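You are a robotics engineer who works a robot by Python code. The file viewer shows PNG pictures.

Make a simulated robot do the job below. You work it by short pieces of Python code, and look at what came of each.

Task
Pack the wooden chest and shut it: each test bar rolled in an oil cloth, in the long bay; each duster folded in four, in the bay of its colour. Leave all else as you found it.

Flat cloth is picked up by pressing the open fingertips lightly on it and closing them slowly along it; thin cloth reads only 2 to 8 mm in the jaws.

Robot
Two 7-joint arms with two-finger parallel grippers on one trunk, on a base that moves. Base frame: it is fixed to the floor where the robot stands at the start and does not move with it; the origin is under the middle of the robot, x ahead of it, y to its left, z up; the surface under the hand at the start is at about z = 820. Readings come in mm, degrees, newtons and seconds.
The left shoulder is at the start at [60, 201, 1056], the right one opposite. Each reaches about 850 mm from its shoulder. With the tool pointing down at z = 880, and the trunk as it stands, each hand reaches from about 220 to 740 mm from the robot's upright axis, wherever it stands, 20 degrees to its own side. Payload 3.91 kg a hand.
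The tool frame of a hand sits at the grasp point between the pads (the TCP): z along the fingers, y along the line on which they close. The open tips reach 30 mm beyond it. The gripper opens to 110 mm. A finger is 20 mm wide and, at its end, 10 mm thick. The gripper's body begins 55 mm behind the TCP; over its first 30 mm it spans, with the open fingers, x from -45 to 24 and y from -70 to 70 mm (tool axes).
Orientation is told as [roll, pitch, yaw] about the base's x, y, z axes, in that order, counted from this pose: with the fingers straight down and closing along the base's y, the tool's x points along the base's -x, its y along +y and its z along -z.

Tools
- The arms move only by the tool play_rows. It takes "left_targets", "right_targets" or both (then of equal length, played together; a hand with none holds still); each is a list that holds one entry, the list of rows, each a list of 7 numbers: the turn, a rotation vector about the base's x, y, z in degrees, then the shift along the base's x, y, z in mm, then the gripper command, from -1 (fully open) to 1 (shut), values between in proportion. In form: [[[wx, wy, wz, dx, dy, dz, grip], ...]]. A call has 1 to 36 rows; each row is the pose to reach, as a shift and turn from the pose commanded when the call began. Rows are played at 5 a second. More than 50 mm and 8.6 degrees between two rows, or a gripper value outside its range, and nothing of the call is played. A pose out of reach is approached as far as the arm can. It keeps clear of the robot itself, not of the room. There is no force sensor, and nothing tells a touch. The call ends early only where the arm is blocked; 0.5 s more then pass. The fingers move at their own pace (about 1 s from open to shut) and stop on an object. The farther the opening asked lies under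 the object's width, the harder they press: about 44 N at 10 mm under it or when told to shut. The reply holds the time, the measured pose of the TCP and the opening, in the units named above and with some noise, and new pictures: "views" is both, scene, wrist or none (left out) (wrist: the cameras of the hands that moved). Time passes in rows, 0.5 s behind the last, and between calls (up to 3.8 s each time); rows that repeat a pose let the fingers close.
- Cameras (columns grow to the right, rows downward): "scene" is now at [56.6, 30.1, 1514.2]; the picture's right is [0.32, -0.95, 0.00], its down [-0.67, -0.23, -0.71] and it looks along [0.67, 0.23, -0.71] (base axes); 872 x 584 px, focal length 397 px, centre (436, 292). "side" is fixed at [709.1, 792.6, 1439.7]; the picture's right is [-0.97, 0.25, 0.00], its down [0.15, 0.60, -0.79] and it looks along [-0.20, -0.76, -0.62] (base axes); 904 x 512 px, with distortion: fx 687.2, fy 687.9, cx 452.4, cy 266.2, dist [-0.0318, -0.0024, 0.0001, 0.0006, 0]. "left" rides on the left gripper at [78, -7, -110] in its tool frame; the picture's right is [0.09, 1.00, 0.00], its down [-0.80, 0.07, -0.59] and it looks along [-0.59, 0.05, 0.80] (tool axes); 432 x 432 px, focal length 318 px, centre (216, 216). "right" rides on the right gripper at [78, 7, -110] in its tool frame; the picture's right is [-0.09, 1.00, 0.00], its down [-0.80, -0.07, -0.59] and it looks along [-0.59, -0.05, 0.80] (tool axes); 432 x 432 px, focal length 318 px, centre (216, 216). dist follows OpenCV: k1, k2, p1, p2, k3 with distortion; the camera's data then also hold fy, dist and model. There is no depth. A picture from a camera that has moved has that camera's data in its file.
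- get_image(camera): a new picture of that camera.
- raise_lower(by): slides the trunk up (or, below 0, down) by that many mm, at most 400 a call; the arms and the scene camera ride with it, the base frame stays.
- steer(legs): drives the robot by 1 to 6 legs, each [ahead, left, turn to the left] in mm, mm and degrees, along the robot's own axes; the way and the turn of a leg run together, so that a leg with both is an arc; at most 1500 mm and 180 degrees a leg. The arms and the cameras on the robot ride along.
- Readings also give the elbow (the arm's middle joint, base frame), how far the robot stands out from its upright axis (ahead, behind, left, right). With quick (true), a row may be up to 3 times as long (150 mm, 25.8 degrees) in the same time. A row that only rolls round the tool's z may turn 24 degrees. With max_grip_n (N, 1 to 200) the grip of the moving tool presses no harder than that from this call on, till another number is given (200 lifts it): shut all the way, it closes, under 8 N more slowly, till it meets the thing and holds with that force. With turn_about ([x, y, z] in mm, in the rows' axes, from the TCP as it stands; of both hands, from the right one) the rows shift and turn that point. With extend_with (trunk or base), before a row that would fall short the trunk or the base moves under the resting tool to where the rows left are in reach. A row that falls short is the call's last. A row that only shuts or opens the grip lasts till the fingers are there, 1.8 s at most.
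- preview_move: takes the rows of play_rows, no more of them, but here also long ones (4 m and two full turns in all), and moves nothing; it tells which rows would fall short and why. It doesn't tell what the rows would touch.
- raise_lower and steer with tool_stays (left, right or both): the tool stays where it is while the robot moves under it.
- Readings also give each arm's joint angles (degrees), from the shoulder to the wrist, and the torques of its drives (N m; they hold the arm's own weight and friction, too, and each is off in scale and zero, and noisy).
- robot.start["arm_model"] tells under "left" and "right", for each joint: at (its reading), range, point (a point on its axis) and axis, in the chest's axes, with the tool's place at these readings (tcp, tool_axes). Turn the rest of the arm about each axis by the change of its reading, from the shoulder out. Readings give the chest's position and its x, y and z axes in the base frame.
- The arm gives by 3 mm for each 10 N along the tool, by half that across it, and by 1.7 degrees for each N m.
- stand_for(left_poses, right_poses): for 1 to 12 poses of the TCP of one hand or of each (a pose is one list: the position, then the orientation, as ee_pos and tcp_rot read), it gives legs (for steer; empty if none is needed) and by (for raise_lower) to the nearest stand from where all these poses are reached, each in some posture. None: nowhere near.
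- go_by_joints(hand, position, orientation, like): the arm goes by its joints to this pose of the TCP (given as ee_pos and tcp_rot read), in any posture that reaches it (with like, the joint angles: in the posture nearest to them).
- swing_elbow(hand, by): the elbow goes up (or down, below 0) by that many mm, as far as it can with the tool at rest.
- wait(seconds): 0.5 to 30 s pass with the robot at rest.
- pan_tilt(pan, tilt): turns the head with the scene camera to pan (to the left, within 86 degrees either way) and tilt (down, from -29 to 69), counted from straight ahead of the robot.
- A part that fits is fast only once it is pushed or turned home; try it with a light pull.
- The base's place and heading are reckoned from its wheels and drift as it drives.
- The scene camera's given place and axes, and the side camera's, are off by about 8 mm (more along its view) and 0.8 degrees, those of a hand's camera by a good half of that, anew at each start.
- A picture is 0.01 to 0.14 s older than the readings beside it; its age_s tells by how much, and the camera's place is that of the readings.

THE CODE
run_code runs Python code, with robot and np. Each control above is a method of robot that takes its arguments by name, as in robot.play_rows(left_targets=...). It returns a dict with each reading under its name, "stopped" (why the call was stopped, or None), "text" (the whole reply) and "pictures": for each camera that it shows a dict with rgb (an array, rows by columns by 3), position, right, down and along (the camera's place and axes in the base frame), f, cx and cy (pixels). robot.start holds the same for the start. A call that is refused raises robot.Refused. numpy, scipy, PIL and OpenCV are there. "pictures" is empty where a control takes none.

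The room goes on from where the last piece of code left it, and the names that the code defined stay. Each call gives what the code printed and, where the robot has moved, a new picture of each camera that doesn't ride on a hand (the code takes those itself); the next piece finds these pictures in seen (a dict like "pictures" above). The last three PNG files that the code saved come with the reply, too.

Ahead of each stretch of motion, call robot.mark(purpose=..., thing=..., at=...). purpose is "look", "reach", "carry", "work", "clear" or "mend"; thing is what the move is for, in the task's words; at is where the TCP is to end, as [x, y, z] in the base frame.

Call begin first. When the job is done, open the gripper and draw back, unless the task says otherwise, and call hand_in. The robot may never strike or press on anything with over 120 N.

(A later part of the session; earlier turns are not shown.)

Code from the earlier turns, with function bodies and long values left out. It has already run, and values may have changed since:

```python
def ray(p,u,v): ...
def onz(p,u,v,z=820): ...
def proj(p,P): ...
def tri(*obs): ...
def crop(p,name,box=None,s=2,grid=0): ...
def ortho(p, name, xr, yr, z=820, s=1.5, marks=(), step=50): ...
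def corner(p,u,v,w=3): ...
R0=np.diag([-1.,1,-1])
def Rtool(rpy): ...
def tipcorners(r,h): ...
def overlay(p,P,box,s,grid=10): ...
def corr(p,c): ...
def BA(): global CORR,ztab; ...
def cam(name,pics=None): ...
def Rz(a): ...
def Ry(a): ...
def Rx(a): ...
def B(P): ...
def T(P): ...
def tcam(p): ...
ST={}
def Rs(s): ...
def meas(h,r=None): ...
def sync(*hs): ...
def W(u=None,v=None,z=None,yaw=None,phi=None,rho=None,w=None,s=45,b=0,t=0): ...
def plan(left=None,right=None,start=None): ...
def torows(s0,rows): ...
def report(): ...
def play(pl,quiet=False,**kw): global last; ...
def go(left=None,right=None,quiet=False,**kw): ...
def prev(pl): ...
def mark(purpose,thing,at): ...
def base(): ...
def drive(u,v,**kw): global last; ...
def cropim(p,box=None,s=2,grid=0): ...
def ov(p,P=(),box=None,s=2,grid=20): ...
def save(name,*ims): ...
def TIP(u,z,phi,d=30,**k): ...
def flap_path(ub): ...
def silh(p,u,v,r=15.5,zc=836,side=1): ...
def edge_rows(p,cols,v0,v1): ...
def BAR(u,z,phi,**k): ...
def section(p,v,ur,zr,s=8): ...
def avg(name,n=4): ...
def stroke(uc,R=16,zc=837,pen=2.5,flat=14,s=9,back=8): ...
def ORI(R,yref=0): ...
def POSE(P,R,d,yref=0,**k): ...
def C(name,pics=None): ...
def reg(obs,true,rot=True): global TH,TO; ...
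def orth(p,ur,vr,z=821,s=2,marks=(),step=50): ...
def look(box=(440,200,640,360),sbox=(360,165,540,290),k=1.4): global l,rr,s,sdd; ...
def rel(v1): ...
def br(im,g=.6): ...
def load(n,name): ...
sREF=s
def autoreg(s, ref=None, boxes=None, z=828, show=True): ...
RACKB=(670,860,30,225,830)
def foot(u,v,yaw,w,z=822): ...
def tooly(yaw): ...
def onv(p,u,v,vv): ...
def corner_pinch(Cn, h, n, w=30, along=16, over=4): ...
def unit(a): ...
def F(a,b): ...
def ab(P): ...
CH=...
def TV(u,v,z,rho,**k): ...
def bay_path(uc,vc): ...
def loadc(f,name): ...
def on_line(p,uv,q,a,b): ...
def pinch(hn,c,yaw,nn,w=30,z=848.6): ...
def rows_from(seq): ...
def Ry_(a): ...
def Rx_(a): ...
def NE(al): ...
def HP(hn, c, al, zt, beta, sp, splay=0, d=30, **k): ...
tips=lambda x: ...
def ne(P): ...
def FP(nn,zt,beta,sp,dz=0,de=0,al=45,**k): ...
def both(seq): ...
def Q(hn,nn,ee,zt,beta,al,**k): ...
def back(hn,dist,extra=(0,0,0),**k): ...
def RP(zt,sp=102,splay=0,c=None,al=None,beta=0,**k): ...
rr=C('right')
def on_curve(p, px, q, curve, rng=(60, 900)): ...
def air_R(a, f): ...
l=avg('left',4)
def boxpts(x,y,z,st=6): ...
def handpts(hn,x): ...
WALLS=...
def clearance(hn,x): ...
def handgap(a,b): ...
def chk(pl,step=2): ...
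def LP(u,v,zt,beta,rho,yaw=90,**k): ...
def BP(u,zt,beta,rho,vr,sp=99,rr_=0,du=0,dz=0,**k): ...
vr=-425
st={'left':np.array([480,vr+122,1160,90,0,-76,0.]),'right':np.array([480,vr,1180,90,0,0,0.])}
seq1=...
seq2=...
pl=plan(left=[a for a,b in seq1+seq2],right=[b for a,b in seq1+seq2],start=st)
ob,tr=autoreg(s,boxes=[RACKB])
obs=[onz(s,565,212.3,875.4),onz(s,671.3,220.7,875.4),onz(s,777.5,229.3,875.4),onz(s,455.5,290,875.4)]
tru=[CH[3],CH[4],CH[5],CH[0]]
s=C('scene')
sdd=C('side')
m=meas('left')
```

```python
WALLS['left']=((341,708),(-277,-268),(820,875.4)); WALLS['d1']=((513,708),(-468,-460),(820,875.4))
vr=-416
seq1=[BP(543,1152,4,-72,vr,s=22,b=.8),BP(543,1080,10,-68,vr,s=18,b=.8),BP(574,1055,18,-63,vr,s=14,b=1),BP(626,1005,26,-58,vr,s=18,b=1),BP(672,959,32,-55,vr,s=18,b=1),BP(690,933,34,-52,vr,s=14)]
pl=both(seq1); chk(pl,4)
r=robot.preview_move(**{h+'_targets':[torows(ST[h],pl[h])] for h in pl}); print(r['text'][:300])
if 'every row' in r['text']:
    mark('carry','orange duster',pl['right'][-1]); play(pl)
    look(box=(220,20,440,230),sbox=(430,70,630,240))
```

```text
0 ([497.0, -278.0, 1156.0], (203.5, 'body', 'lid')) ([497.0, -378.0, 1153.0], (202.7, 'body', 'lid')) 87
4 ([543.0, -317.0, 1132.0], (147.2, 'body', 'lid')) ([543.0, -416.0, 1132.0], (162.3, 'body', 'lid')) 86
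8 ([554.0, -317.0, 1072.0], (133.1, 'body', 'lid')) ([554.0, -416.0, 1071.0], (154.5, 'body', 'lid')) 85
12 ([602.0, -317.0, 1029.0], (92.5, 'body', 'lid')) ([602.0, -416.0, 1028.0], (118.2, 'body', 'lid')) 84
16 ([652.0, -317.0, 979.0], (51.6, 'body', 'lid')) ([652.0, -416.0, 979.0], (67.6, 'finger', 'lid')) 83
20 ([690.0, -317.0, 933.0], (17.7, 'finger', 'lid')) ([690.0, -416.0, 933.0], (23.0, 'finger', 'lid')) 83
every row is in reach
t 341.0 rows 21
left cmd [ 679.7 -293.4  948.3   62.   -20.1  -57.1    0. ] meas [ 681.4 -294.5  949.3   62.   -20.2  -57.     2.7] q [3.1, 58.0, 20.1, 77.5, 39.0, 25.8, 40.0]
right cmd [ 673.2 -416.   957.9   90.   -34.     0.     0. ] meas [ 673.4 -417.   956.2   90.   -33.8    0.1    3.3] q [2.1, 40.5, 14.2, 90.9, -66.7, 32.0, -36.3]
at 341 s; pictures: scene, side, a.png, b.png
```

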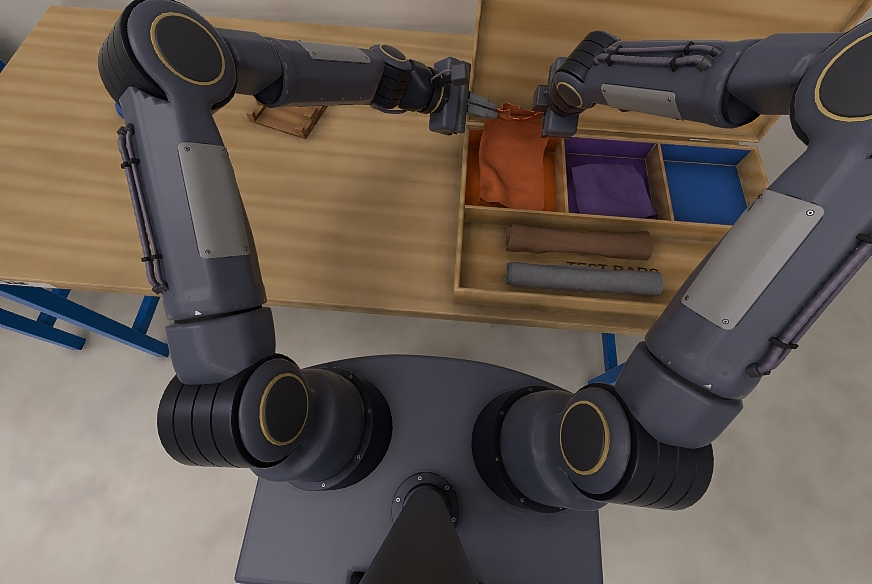

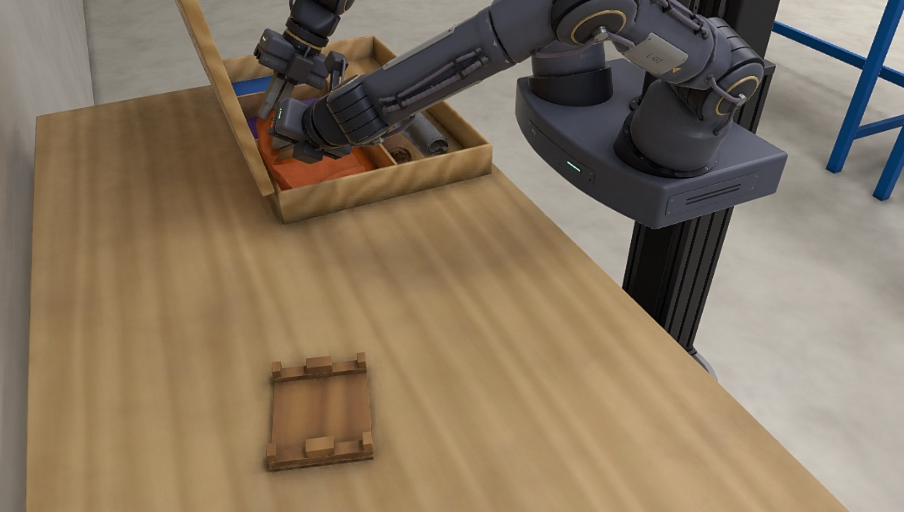

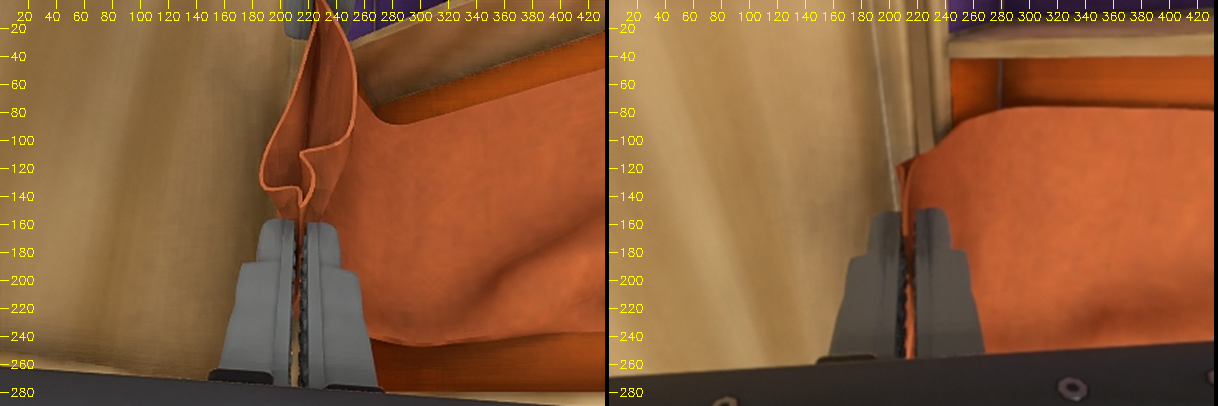

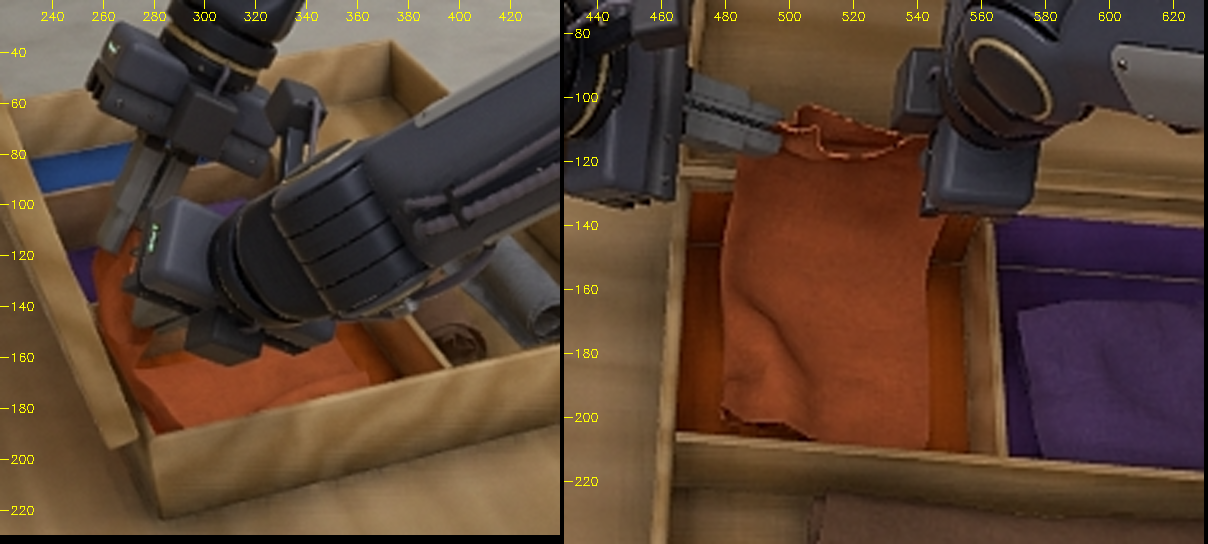

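```python
s=avg('scene',4); sdd=avg('side',4)
for px,z in [((478.5,199),836),((490,202),835),((503,206),832),((543,208),829),((543,170),829),((479,170),836)]: print(px,onz(s,*px,z).round())
for px in [(290,77),(360,77),(430,78)]: print('r',onz(rr,*px,829).round())
for px in [(330,74),(430,48),(330,245),(430,235)]: print('l',onz(l,*px,830).round())
for px in [(365,167),(357,155)]: print('sd',onz(sdd,*px,831).round())
save('a.png',br(ov(s,[],(465,160,565,220),9),1.3),br(ov(sdd,[],(320,135,400,190),8),1.3))
```

```text
(478.5, 199) [ 560. -306.  836.]
(490, 202) [ 556. -329.  835.]
(503, 206) [ 551. -355.  832.]
(543, 208) [ 557. -435.  829.]
(543, 170) [ 651. -437.  829.]
(479, 170) [ 631. -304.  836.]
r [ 697. -435.  829.]
r [ 653. -437.  829.]
r [ 617. -439.  829.]
l [ 650. -439.  830.]
l [ 585. -437.  830.]
l [ 655. -302.  830.]
l [ 598. -306.  830.]
sd [ 541. -366.  831.]
sd [ 540. -413.  831.]
at 341 s; pictures: a.png
```

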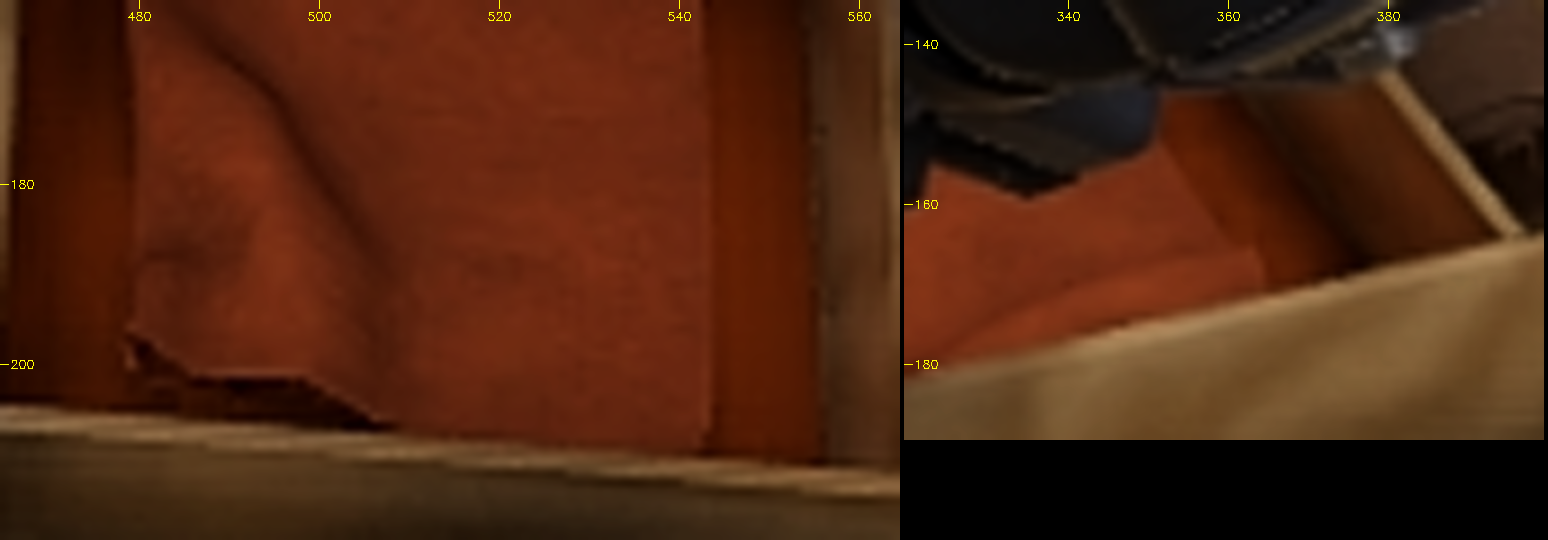

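```python
seq2=[BP(667,933,32,-50,-417,s=14,b=1),BP(630,916,28,-47,-418,100,du=-2,s=14,b=1),BP(600,887,24,-44,-419,101,du=-5,dz=2,s=14,b=1),BP(583,854,20,-42,-420,102,du=-7,dz=5,s=12)]
pl=both(seq2); chk(pl,3)
r=robot.preview_move(**{h+'_targets':[torows(ST[h],pl[h])] for h in pl}); print(r['text'][:300])
if 'every row' in r['text']:
    mark('work','orange duster',pl['right'][-1]); play(pl)
    look(box=(220,20,440,230),sbox=(430,90,610,240))
```

```text
0 ([677.0, -318.0, 933.0], (30.9, 'finger', 'lid')) ([677.0, -417.0, 933.0], (36.0, 'finger', 'lid')) 81
3 ([638.0, -318.0, 920.0], (46.4, 'finger', 'left')) ([640.0, -418.0, 920.0], (50.7, 'finger', 'd1')) 74
6 ([605.0, -318.0, 897.0], (27.7, 'finger', 'left')) ([609.0, -419.0, 895.0], (34.7, 'finger', 'd1')) 67
9 ([582.0, -318.0, 869.0], (9.5, 'finger', 'left')) ([588.0, -420.0, 865.0], (30.0, 'finger', 'd1')) 62
10 ([576.0, -318.0, 859.0], (3.4, 'finger', 'left')) ([583.0, -420.0, 854.0], (29.0, 'finger', 'd1')) 61
every row is in reach
t 343.7 rows 11
left cmd [ 568.4 -297.9  879.9   76.3  -14.7  -43.8    0. ] meas [ 567.8 -300.5  881.6   76.1  -14.8  -43.7    2.7] q [-2.6, 53.2, 14.4, 98.8, 42.2, 13.0, 48.2]
right cmd [ 572.7 -420.   882.2   90.   -20.    -0.     0. ] meas [ 572.7 -420.3  881.    90.3  -20.1   -0.2    3.3] q [3.5, 39.7, 12.1, 105.5, -64.6, 31.6, -33.3]
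at 344 s; pictures: scene, side, a.png, b.png
```

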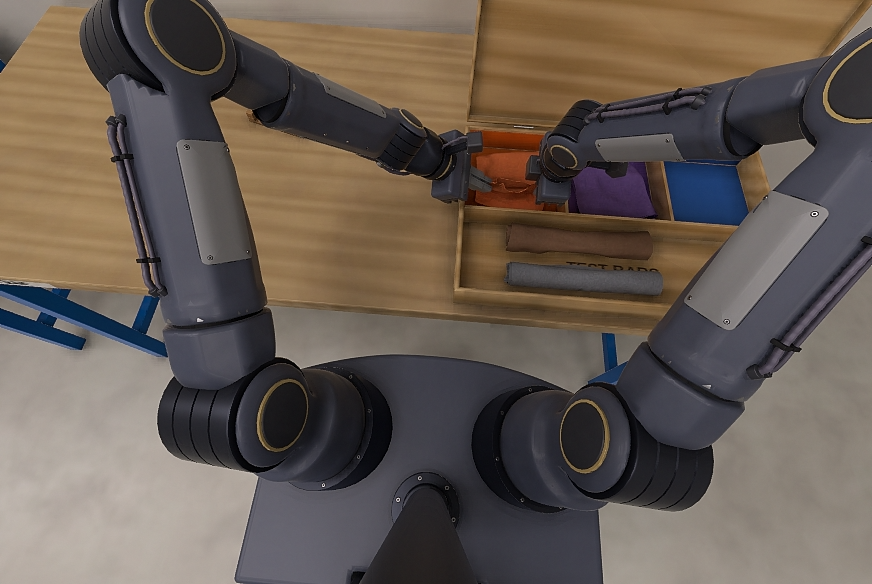

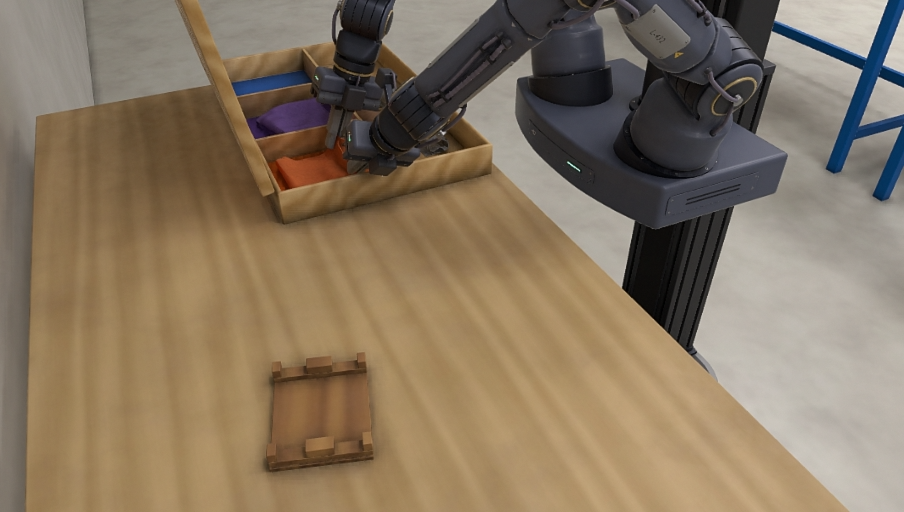

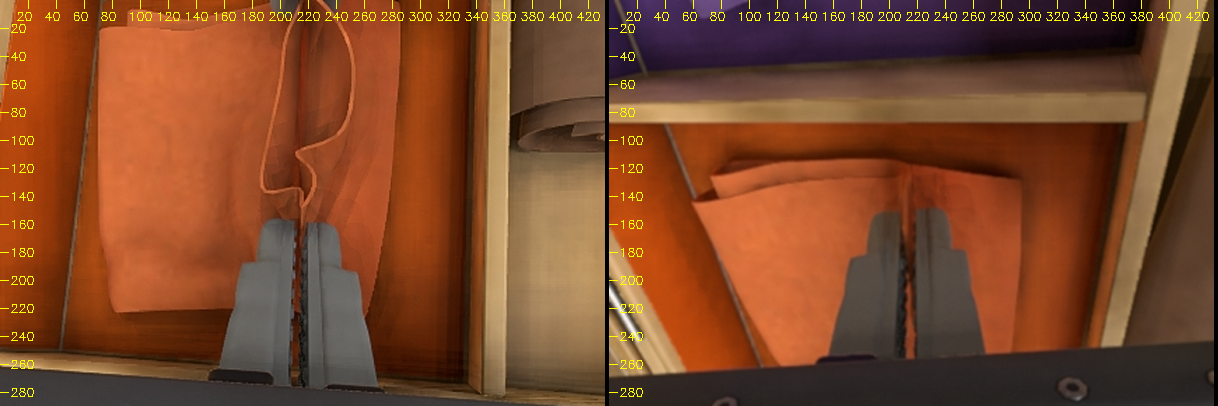

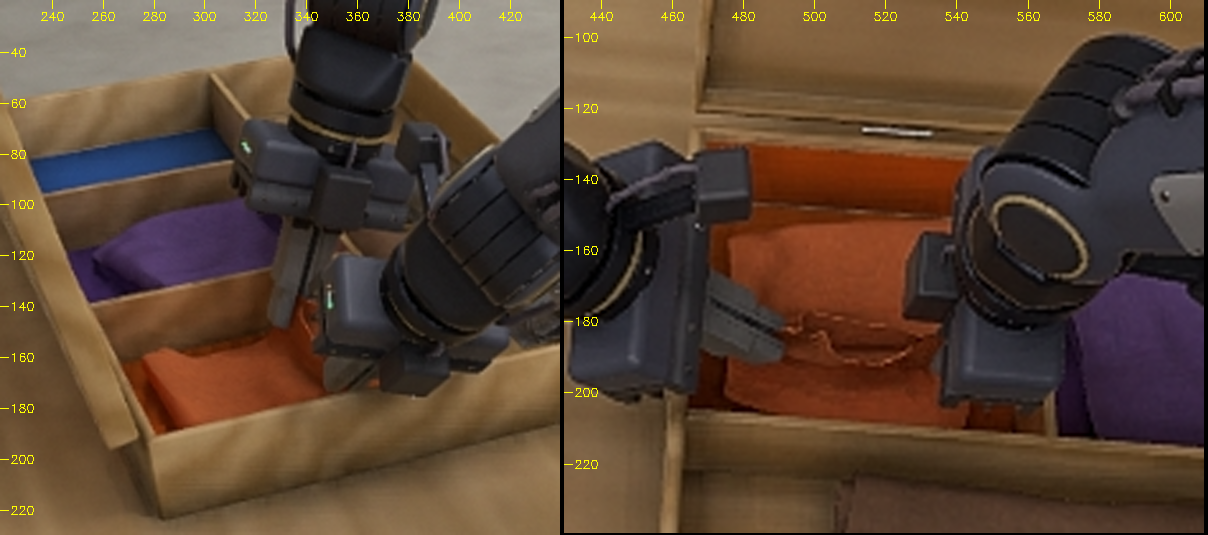

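```python
for px,z in [((294,128),829),((292,240),829),((60,144),838),((72,125),834),((105,250),838)]: print('r',px,onz(rr,*px,z).round())
for px,z in [((285,30),829),((281,120),829),((264,215),831),((70,20),838),((71,150),838),((80,222),836),((160,220),838)]: print('l',px,onz(l,*px,z).round())
print(tips(meas('left')),tips(meas('right')), clearance('left',meas('left')))
```

```text
r (294, 128) [ 550. -434.  829.]
r (292, 240) [ 547. -365.  829.]
r (60, 144) [ 691. -420.  838.]
r (72, 125) [ 680. -431.  834.]
r (105, 250) [ 688. -331.  838.]
l (285, 30) [ 548. -413.  829.]
l (281, 120) [ 548. -360.  829.]
l (264, 215) [ 554. -306.  831.]
l (70, 20) [ 694. -436.  838.]
l (71, 150) [ 680. -343.  838.]
l (80, 222) [ 668. -297.  836.]
l (160, 220) [ 612. -300.  838.]
[ 575.5 -320.5  860.6] [ 583.  -420.4  852.8] (6.5, 'finger', 'left')
at 344 s; pictures: none, as the robot has not moved
```

```python
pl=plan(left=[LP(571,-320,859,20,-41,s=8),LP(570,-320,861,20,-41,w=16,t=3)],right=[LP(577,-421,841,20,0,s=8),LP(576,-421,842,20,0,w=18,t=3)]); chk(pl,1)
mark('work','orange duster',pl['right'][-1]); play(pl,quiet=True); report()
pl=plan(left=[back('left',42,(-4,0,6),s=14,b=1),LP(540,-250,960,10,-35,w=30,s=28)],right=[back('right',45,(-5,0,0),s=14,b=1),LP(535,-440,965,10,0,w=30,s=28)]); chk(pl,2)
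mark('clear','orange duster',pl['right'][-1]); play(pl)
look(box=(220,80,420,230),sbox=(430,90,610,240))
```

```text
0 ([574.0, -319.0, 859.0], (4.6, 'finger', 'left')) ([580.0, -420.0, 848.0], (28.5, 'finger', 'd1')) 59
1 ([571.0, -320.0, 859.0], (5.9, 'finger', 'left')) ([577.0, -421.0, 841.0], (24.3, 'finger', 'div')) 57
2 ([571.0, -320.0, 860.0], (6.0, 'finger', 'left')) ([577.0, -421.0, 841.0], (22.7, 'finger', 'div')) 57
3 ([570.0, -320.0, 860.0], (5.9, 'finger', 'left')) ([576.0, -421.0, 842.0], (19.5, 'finger', 'div')) 57
4 ([570.0, -320.0, 861.0], (5.8, 'finger', 'left')) ([576.0, -421.0, 842.0], (16.3, 'finger', 'div')) 57
left cmd [ 562.3 -300.3  882.3   76.6  -15.   -42.8   16. ] meas [ 562.9 -304.2  882.6   76.6  -14.9  -42.6   15.6] q [-4.3, 52.4, 13.2, 99.9, 42.5, 12.1, 49.5]
right cmd [ 565.7 -421.   870.2   90.   -20.    -0.    18. ] meas [ 565.4 -423.   870.1   90.1  -19.9   -0.2   18.2] q [3.0, 40.4, 10.3, 106.9, -66.9, 29.5, -30.6]
0 ([566.0, -313.0, 871.0], (6.7, 'finger', 'left')) ([570.0, -421.0, 853.0], (14.9, 'finger', 'div')) 64
2 ([558.0, -297.0, 891.0], (11.7, 'finger', 'left')) ([559.0, -422.0, 878.0], (18.8, 'finger', 'div')) 80
4 ([549.0, -276.0, 922.0], (34.9, 'finger', 'left')) ([547.0, -429.0, 916.0], (35.8, 'finger', 'div')) 103
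6 ([540.0, -250.0, 960.0], (78.7, 'finger', 'div')) ([535.0, -440.0, 965.0], (85.3, 'finger', 'div')) 129
t 347.1 rows 7
left cmd [ 535.7 -232.8  984.2   84.2   -8.2  -35.4   30. ] meas [ 534.4 -235.1  983.3   84.3   -8.5  -35.3   30.5] q [-20.3, 33.2, -9.2, 101.2, 30.1, 37.8, 75.4]
right cmd [ 529.8 -440.   994.5   90.   -10.    -0.    30. ] meas [ 528.2 -442.5  994.2   90.1  -10.     0.3   30. ] q [9.8, 24.9, 24.1, 102.2, -39.0, 55.3, -56.9]
at 347 s; pictures: scene, side, a.png, b.png
```

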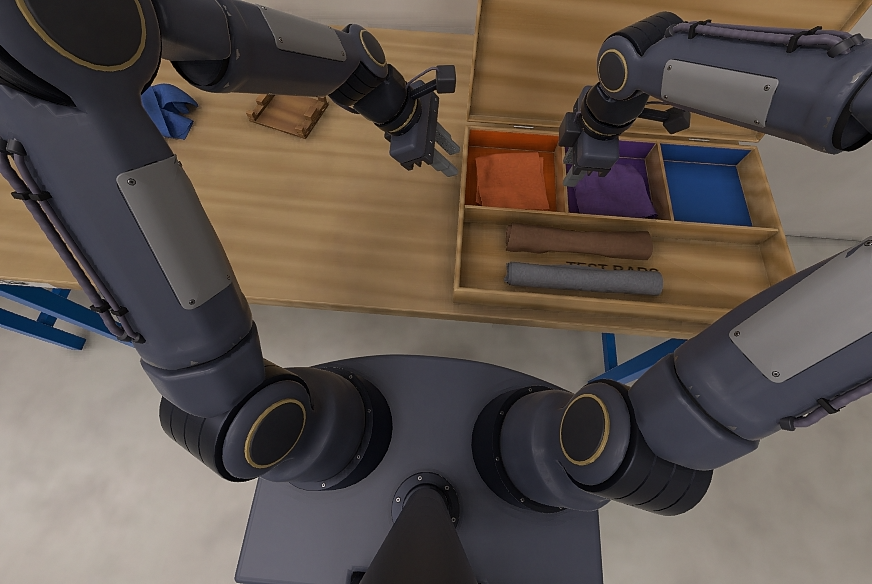

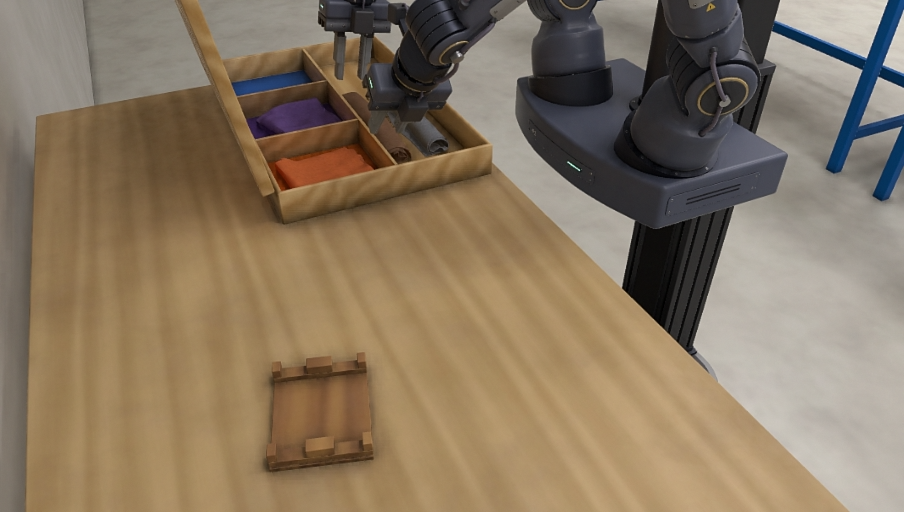

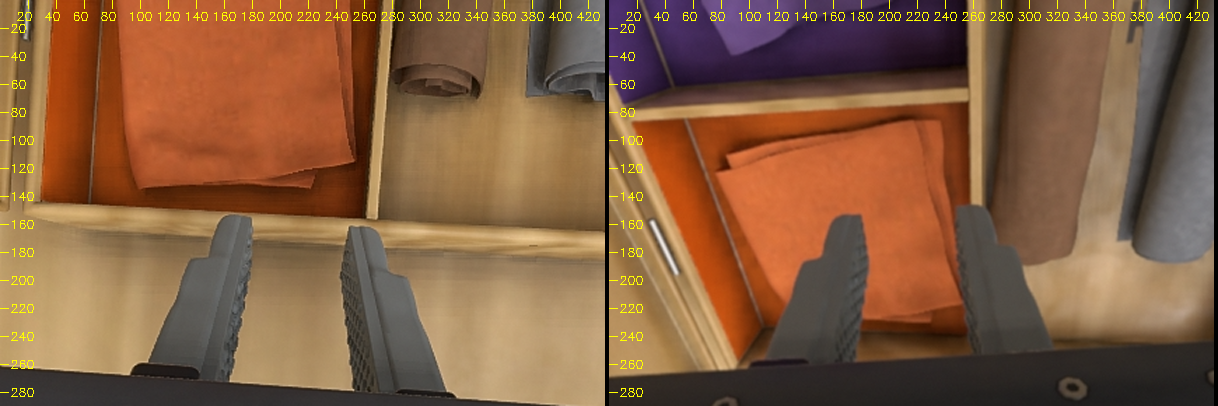

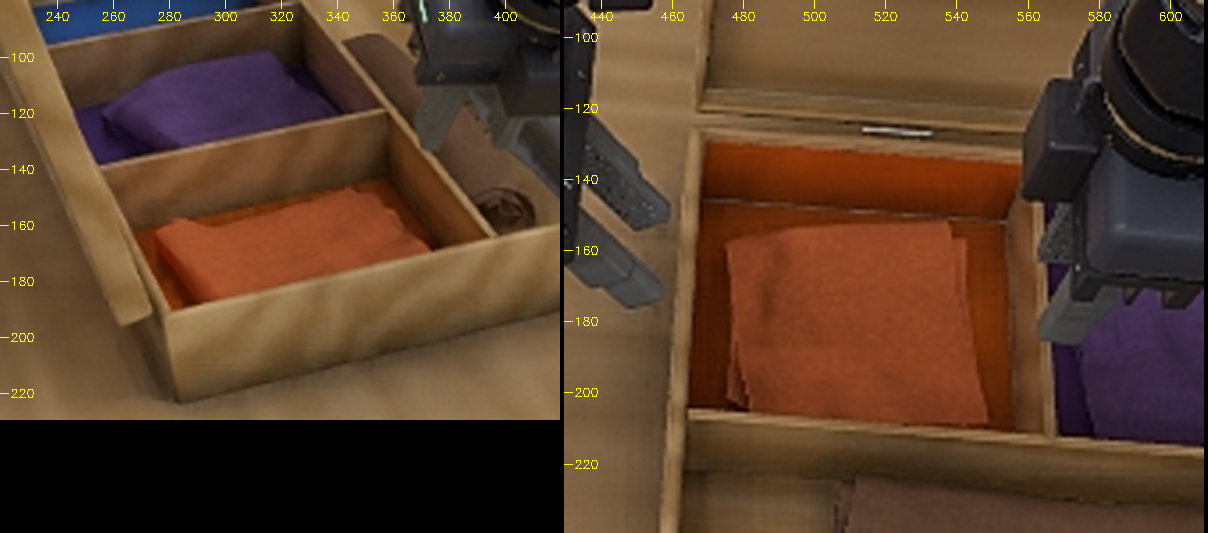

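```python
print(sREF['position'])
p=proj(sREF,[[735,410,830]])[0]; print(p)
save('a.png',br(ov(sREF,[],(int(p[0])-55,int(p[1])-45,int(p[0])+55,int(p[1])+45),8),1.5),br(orth(sREF,(620,860),(290,540),828,3),1.5))
```

```text
[  70.9  205.4 1482.3]
[362.4 123. ]
at 347 s; pictures: a.png
```

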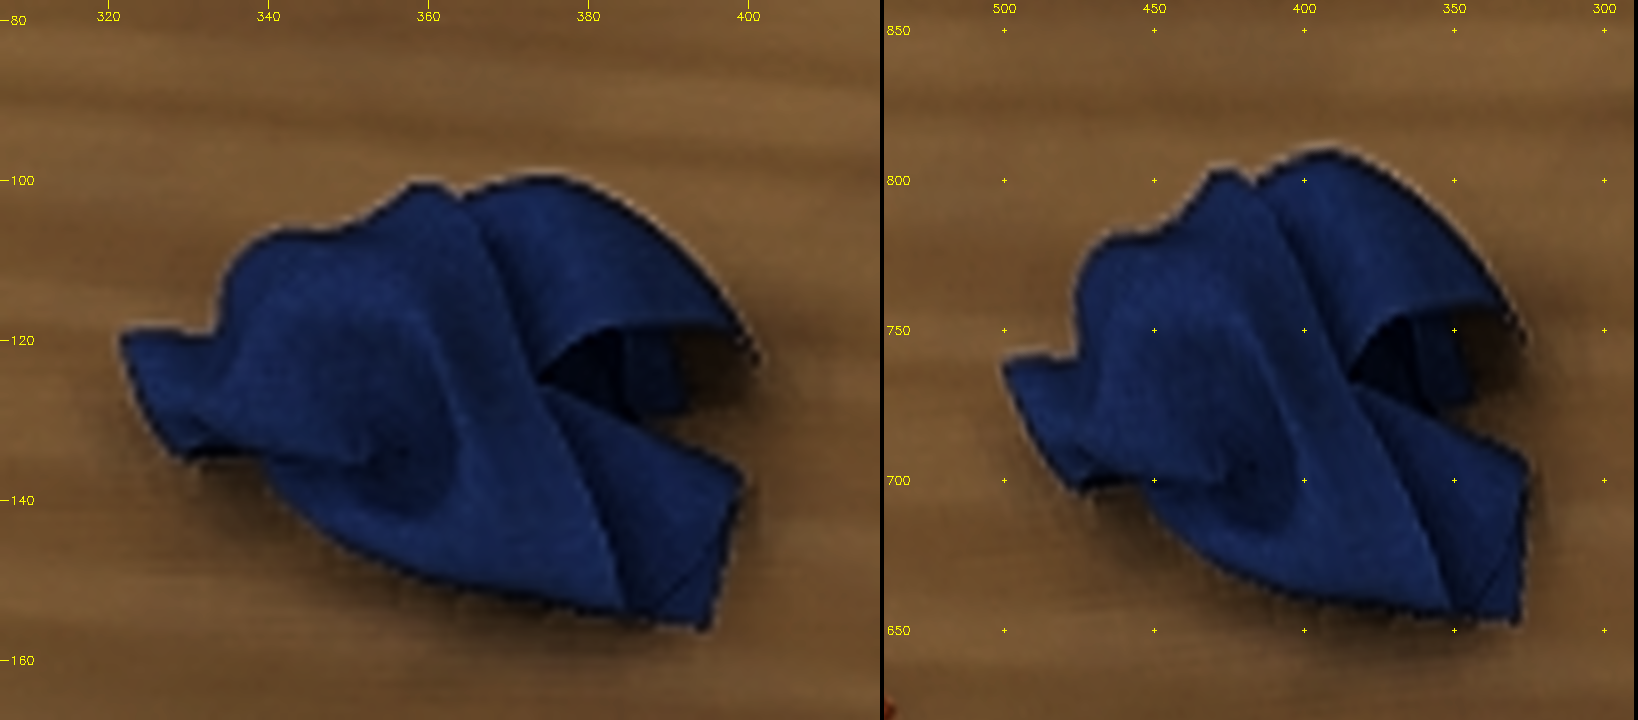

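```python
mark('reach','blue duster',[690,350,960])
drive(44,185)
s=avg('scene',2); ob,tr=autoreg(s,boxes=[RACKB])
if ob: reg(ob,tr,rot=False)
pl=plan(left=[W(660,330,975,110,-6,-6,42,s=40)]); prev(pl)
save('a.png',s['rgb'])
```

```text
stopped None base [ 46.8 175.   -0.4]
patch [765.  127.5] [  2 -10] 0.72
shift [  2. -10.] rot 0.00 res 0.0 base [ 44.8 185.   -0.4]
every row is in reach
at 350 s; pictures: scene, side, a.png
```

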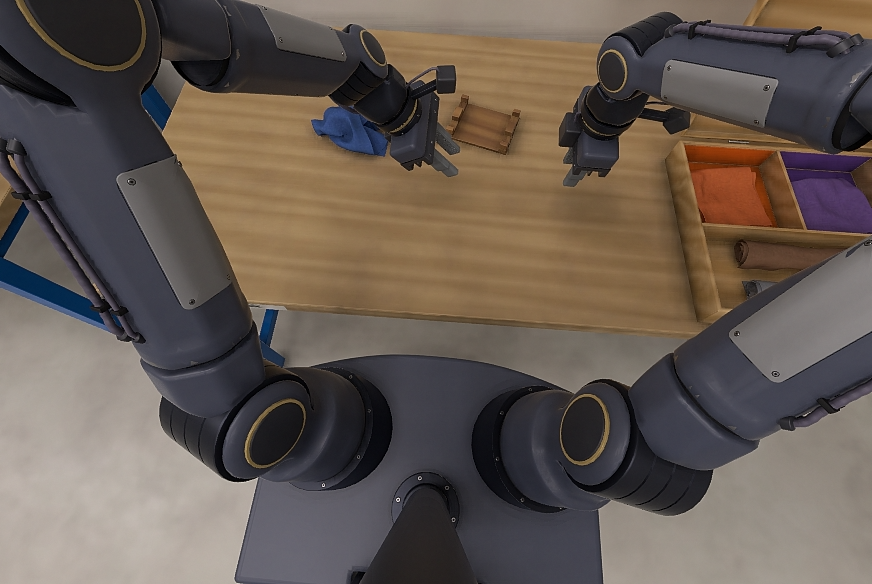

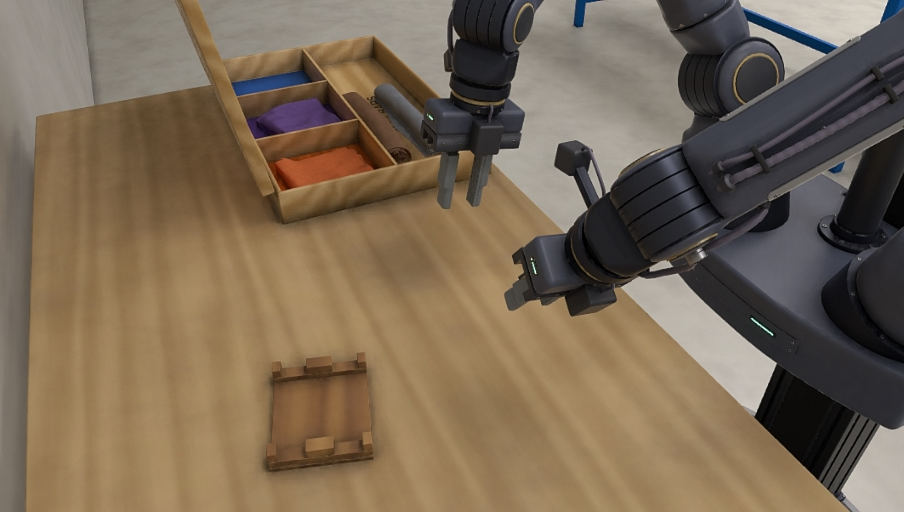

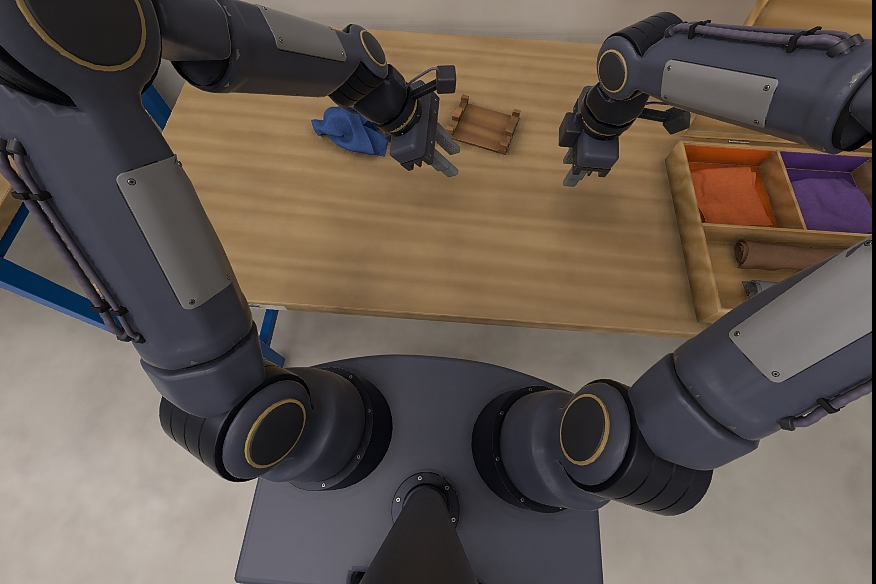

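```python
pl=plan(left=[W(705,385,975,110,-6,4,60,s=40)]); 
r=robot.preview_move(left_targets=[torows(ST['left'],pl['left'])]); print(r['text'][:300])
if 'every row' in r['text']:
    mark('reach','blue duster',pl['left'][-1]); play(pl)
    l=avg('left',4); s=avg('scene',4)
    save('a.png',br(ov(l,[],(40,0,400,280),4),1.4)); save('b.png',br(ov(s,[],(300,80,420,170),8),1.5))
```

```text
every row is in reach
t 351.7 rows 7
left cmd [705. 385. 975. 110.  -6.   4.  60.] meas [706.4 385.  973.8 110.   -5.7   4.1  60. ] q [-19.6, 59.0, -36.6, 49.7, 7.1, 70.7, 107.3]
right cmd [524.3  -7.1 993.5  89.4  -9.9   0.2  30. ] meas [524.   -6.6 993.9  89.4  -9.9   0.2  30. ] q [9.8, 24.7, 24.1, 102.4, -39.1, 55.2, -56.7]
at 352 s; pictures: scene, side, a.png, b.png
```

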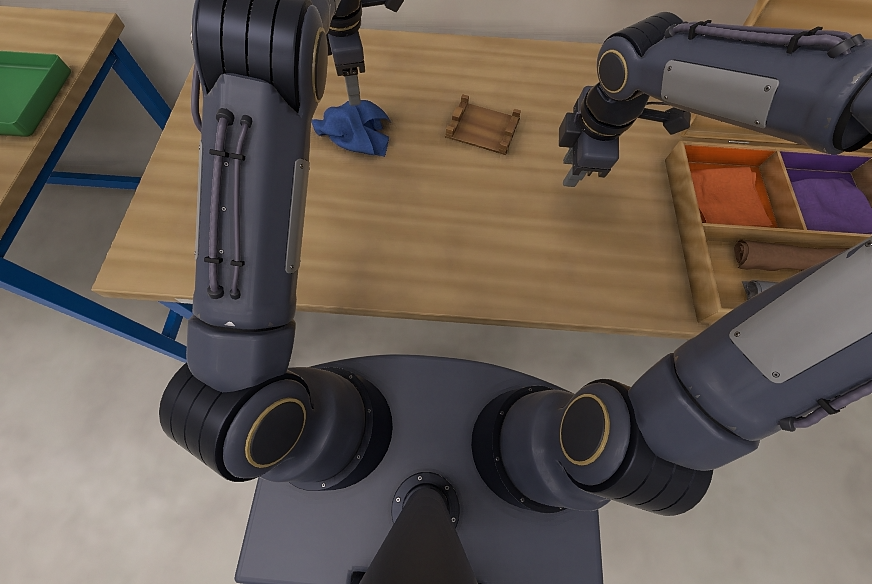

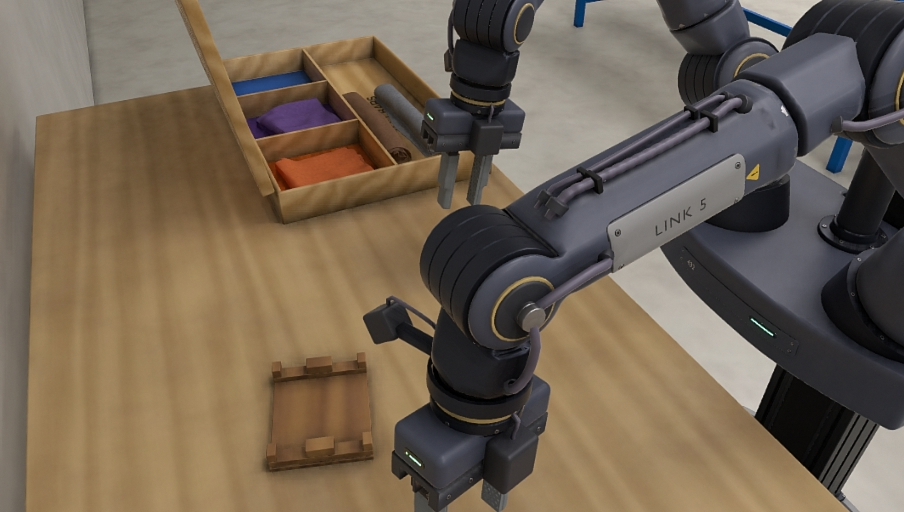

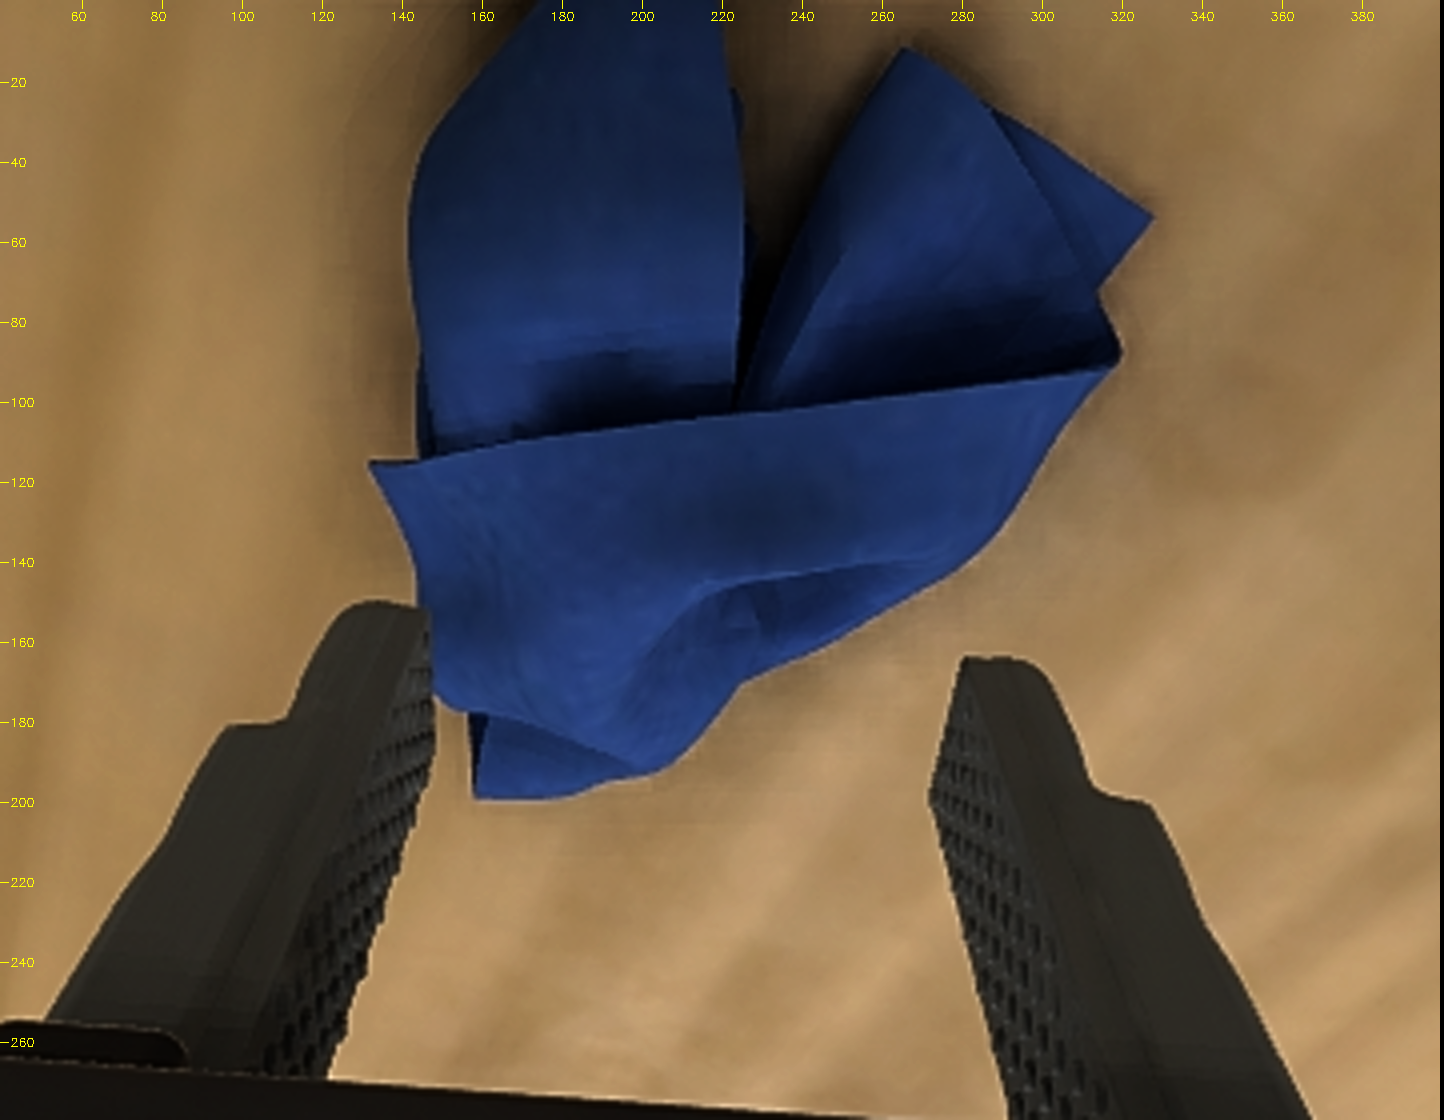

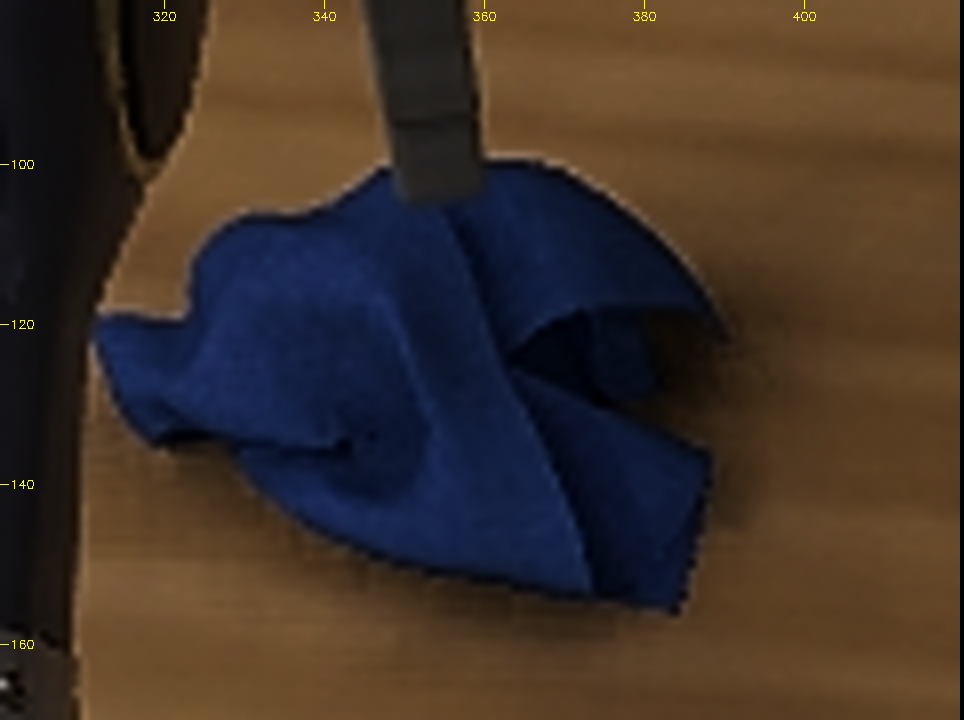

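```python
pts={}
for nm,a,b in [('A corner',(328,53.3),(384.3,155.7)),('fold1',(265.5,11.5),(388.3,136.7)),('fold2',(320,88),(373.3,153.5))]:
    X,res=tri((l,*a),(s,*b)); pts[nm]=X; print(nm,X.round(),res)
hem=[(373.3,153.5),(371,145),(367,135),(363,125),(359,114),(355,106),(351,101)]
for px in [(300,93.5),(270,97),(230,102.5),(190,107.5),(160,112),(145,114.5),(131.5,115)]:
    X=on_curve(l,px,s,hem,(150,330)); print(px,X)
print(proj(sREF,[pts['fold2']]))
print('end',tri((l,131.5,115),(sREF,361,100.5)))
save('a.png',br(ov(l,[],(240,0,345,140),8),1.9),br(ov(l,[],(115,70,185,210),8),1.9))
```

```text
A corner [661. 331. 820.] [0.5, 0.5]
fold1 [713. 328. 821.] [0.1, 0.1]
fold2 [655. 351. 831.] [0.1, 0.1]
(300, 93.5) (array([669., 358., 845.]), np.float64(0.1))
(270, 97) (array([687., 367., 852.]), np.float64(0.1))
(230, 102.5) (array([710., 380., 862.]), np.float64(0.1))
(190, 107.5) (array([733., 392., 871.]), np.float64(0.1))
(160, 112) (array([750., 404., 872.]), np.float64(0.1))
(145, 114.5) (array([759., 412., 868.]), np.float64(1.7))
(131.5, 115) (array([769., 420., 862.]), np.float64(4.4))
[[384.2 153.4]]
end (array([768. , 416.4, 861.8]), [3.3, 3.3])
at 352 s; pictures: a.png
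```

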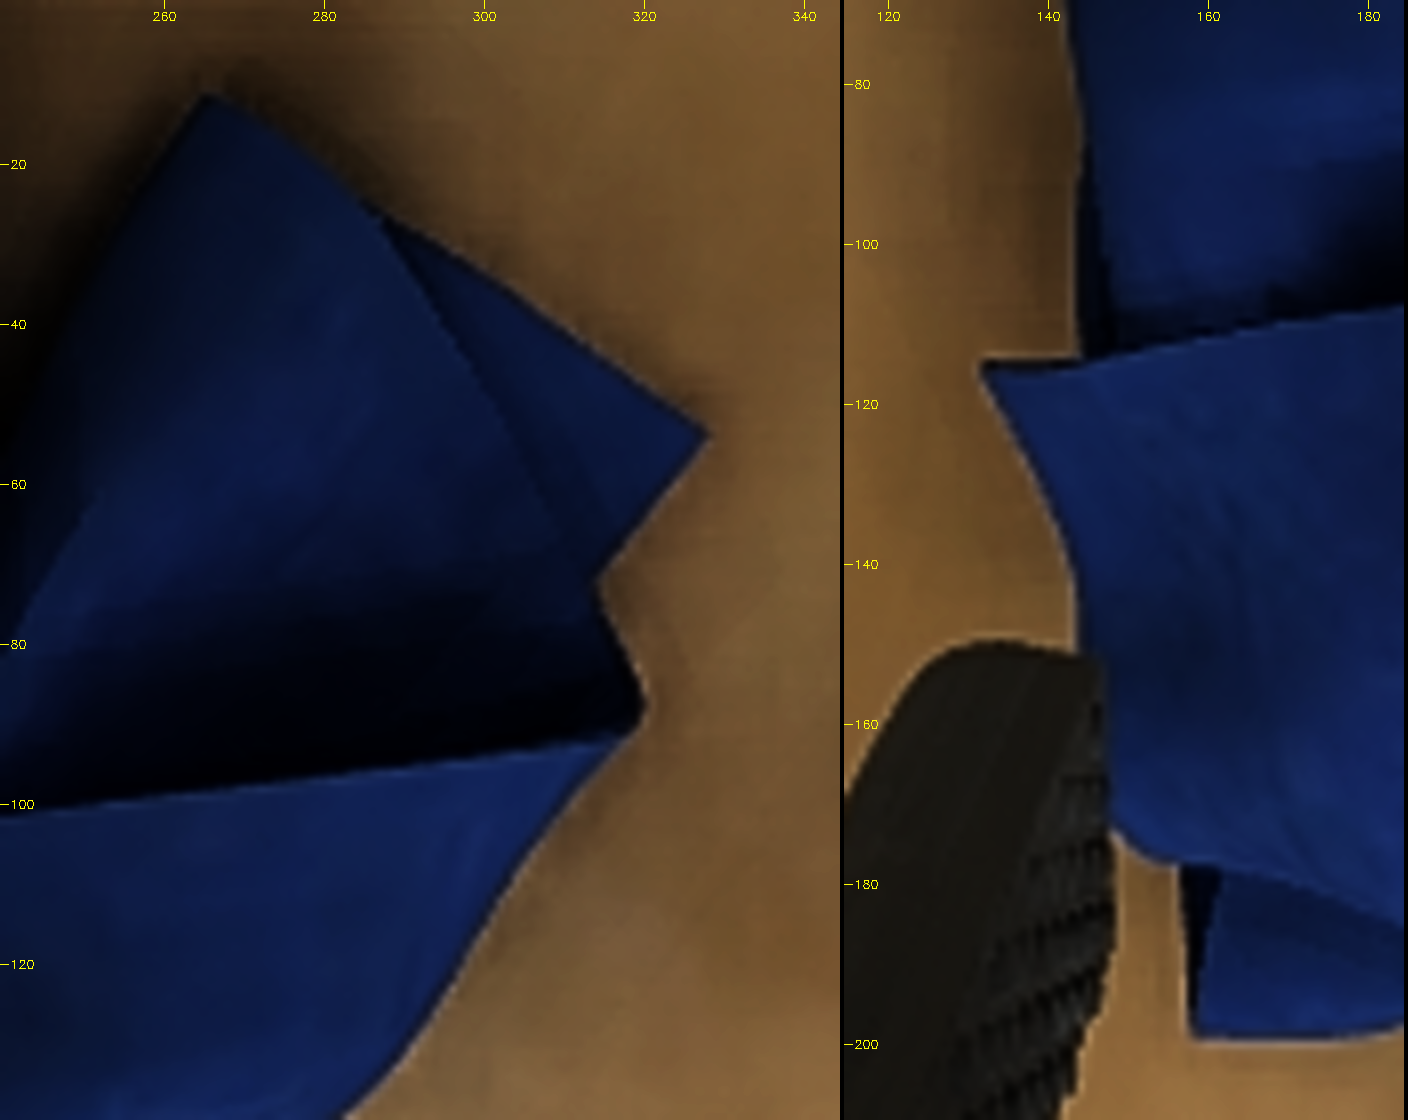

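```python
for vr_ in(-805,-612):
    pl=plan(left=[LP(571,vr_+101,859,20,-41,w=16)],right=[LP(577,vr_,841,20,0,w=18)],start={'left':np.array([571,vr_+120,900,80,0,-40,0.]),'right':np.array([571,vr_,900,90,0,0,0.])})
    x=pl['left'][-1]; print(clearance('left',x),clearance('right',pl['right'][-1]),{k:P[:,2].min().round() for k,P in handpts('left',x).items()})
print('tip',onz(s,390,122,821),onz(sREF,401.3,123,821))
arch=[(364,124),(368,120),(374,118),(382,118),(387,118.5),(390,122)]
for px in [(223,95),(225,60),(224,30),(220,2)]: print(on_curve(l,px,s,arch,(150,330)))
far=[(356,100),(365,100),(372,102),(380,108),(387,116),(390,122)]
for px in [(145,85),(141,55),(148,30),(160,15),(173,1)]: print(on_curve(l,px,s,far,(150,330)))
```

```text
(4.9, 'finger', 'd2') (16.8, 'finger', 'div') {'finger': np.float64(847.0), 'body': np.float64(881.0), 'cam': np.float64(969.0), 'wrist': np.float64(910.0)}
(4.2, 'finger', 'd1') (16.8, 'finger', 'div') {'finger': np.float64(847.0), 'body': np.float64(881.0), 'cam': np.float64(969.0), 'wrist': np.float64(910.0)}
tip [755.9 329.6 821. ] [753.3 327.5 821. ]
(array([716., 381., 850.]), np.float64(2.1))
(array([725., 359., 857.]), np.float64(0.1))
(array([732., 345., 853.]), np.float64(0.1))
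(array([741., 334., 844.]), np.float64(0.0))
(array([765., 394., 865.]), np.float64(0.1))
(array([775., 380., 858.]), np.float64(0.1))
(array([776., 367., 851.]), np.float64(0.1))
(array([773., 357., 846.]), np.float64(0.1))
(array([769., 347., 839.]), np.float64(0.1))
at 352 s; pictures: none, as the robot has not moved
```

```python
yw=15; Rp=Rz(yw)@Ry_(-6)@R0; ty=Rp[:,1]; cp=np.array([752.,338,0])
pl=plan(left=[POSE([735,345,915],Rz(45)@Ry_(-6)@R0,30,45,w=36,s=30,b=1),POSE([*cp[:2],872],Rp,30,yw,w=30,s=20)])
pl2=plan(left=[POSE([*cp[:2],819.5],Rp,30,yw,s=12)],start={'left':pl['left'][-1]})
r=robot.preview_move(left_targets=[torows(ST['left'],np.vstack([pl['left'],pl2['left']]))]); print(r['text'][:400])
if 'every row' in r['text']:
    mark('reach','blue duster',pl2['left'][-1]); play(pl)
    l=avg('left',3); s=avg('scene',3)
    save('a.png',br(ov(l,foot(*cp[:2],yw,30,835),(60,0,400,280),3.4),1.5))
```

```text
every row is in reach
t 355.2 rows 12
left cmd [749.  337.2 901.8  15.1  -5.8   1.6  30. ] meas [747.3 337.6 905.1  15.1  -5.9   1.6  29.8] q [-11.0, 71.6, -18.2, 33.3, -5.1, 71.9, 21.3]
right cmd [524.3  -7.1 993.5  89.4  -9.9   0.2  30. ] meas [524.1  -6.6 993.8  89.4  -9.9   0.2  30. ] q [9.8, 24.7, 24.1, 102.4, -39.1, 55.2, -56.7]
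at 355 s; pictures: scene, side, a.png
```

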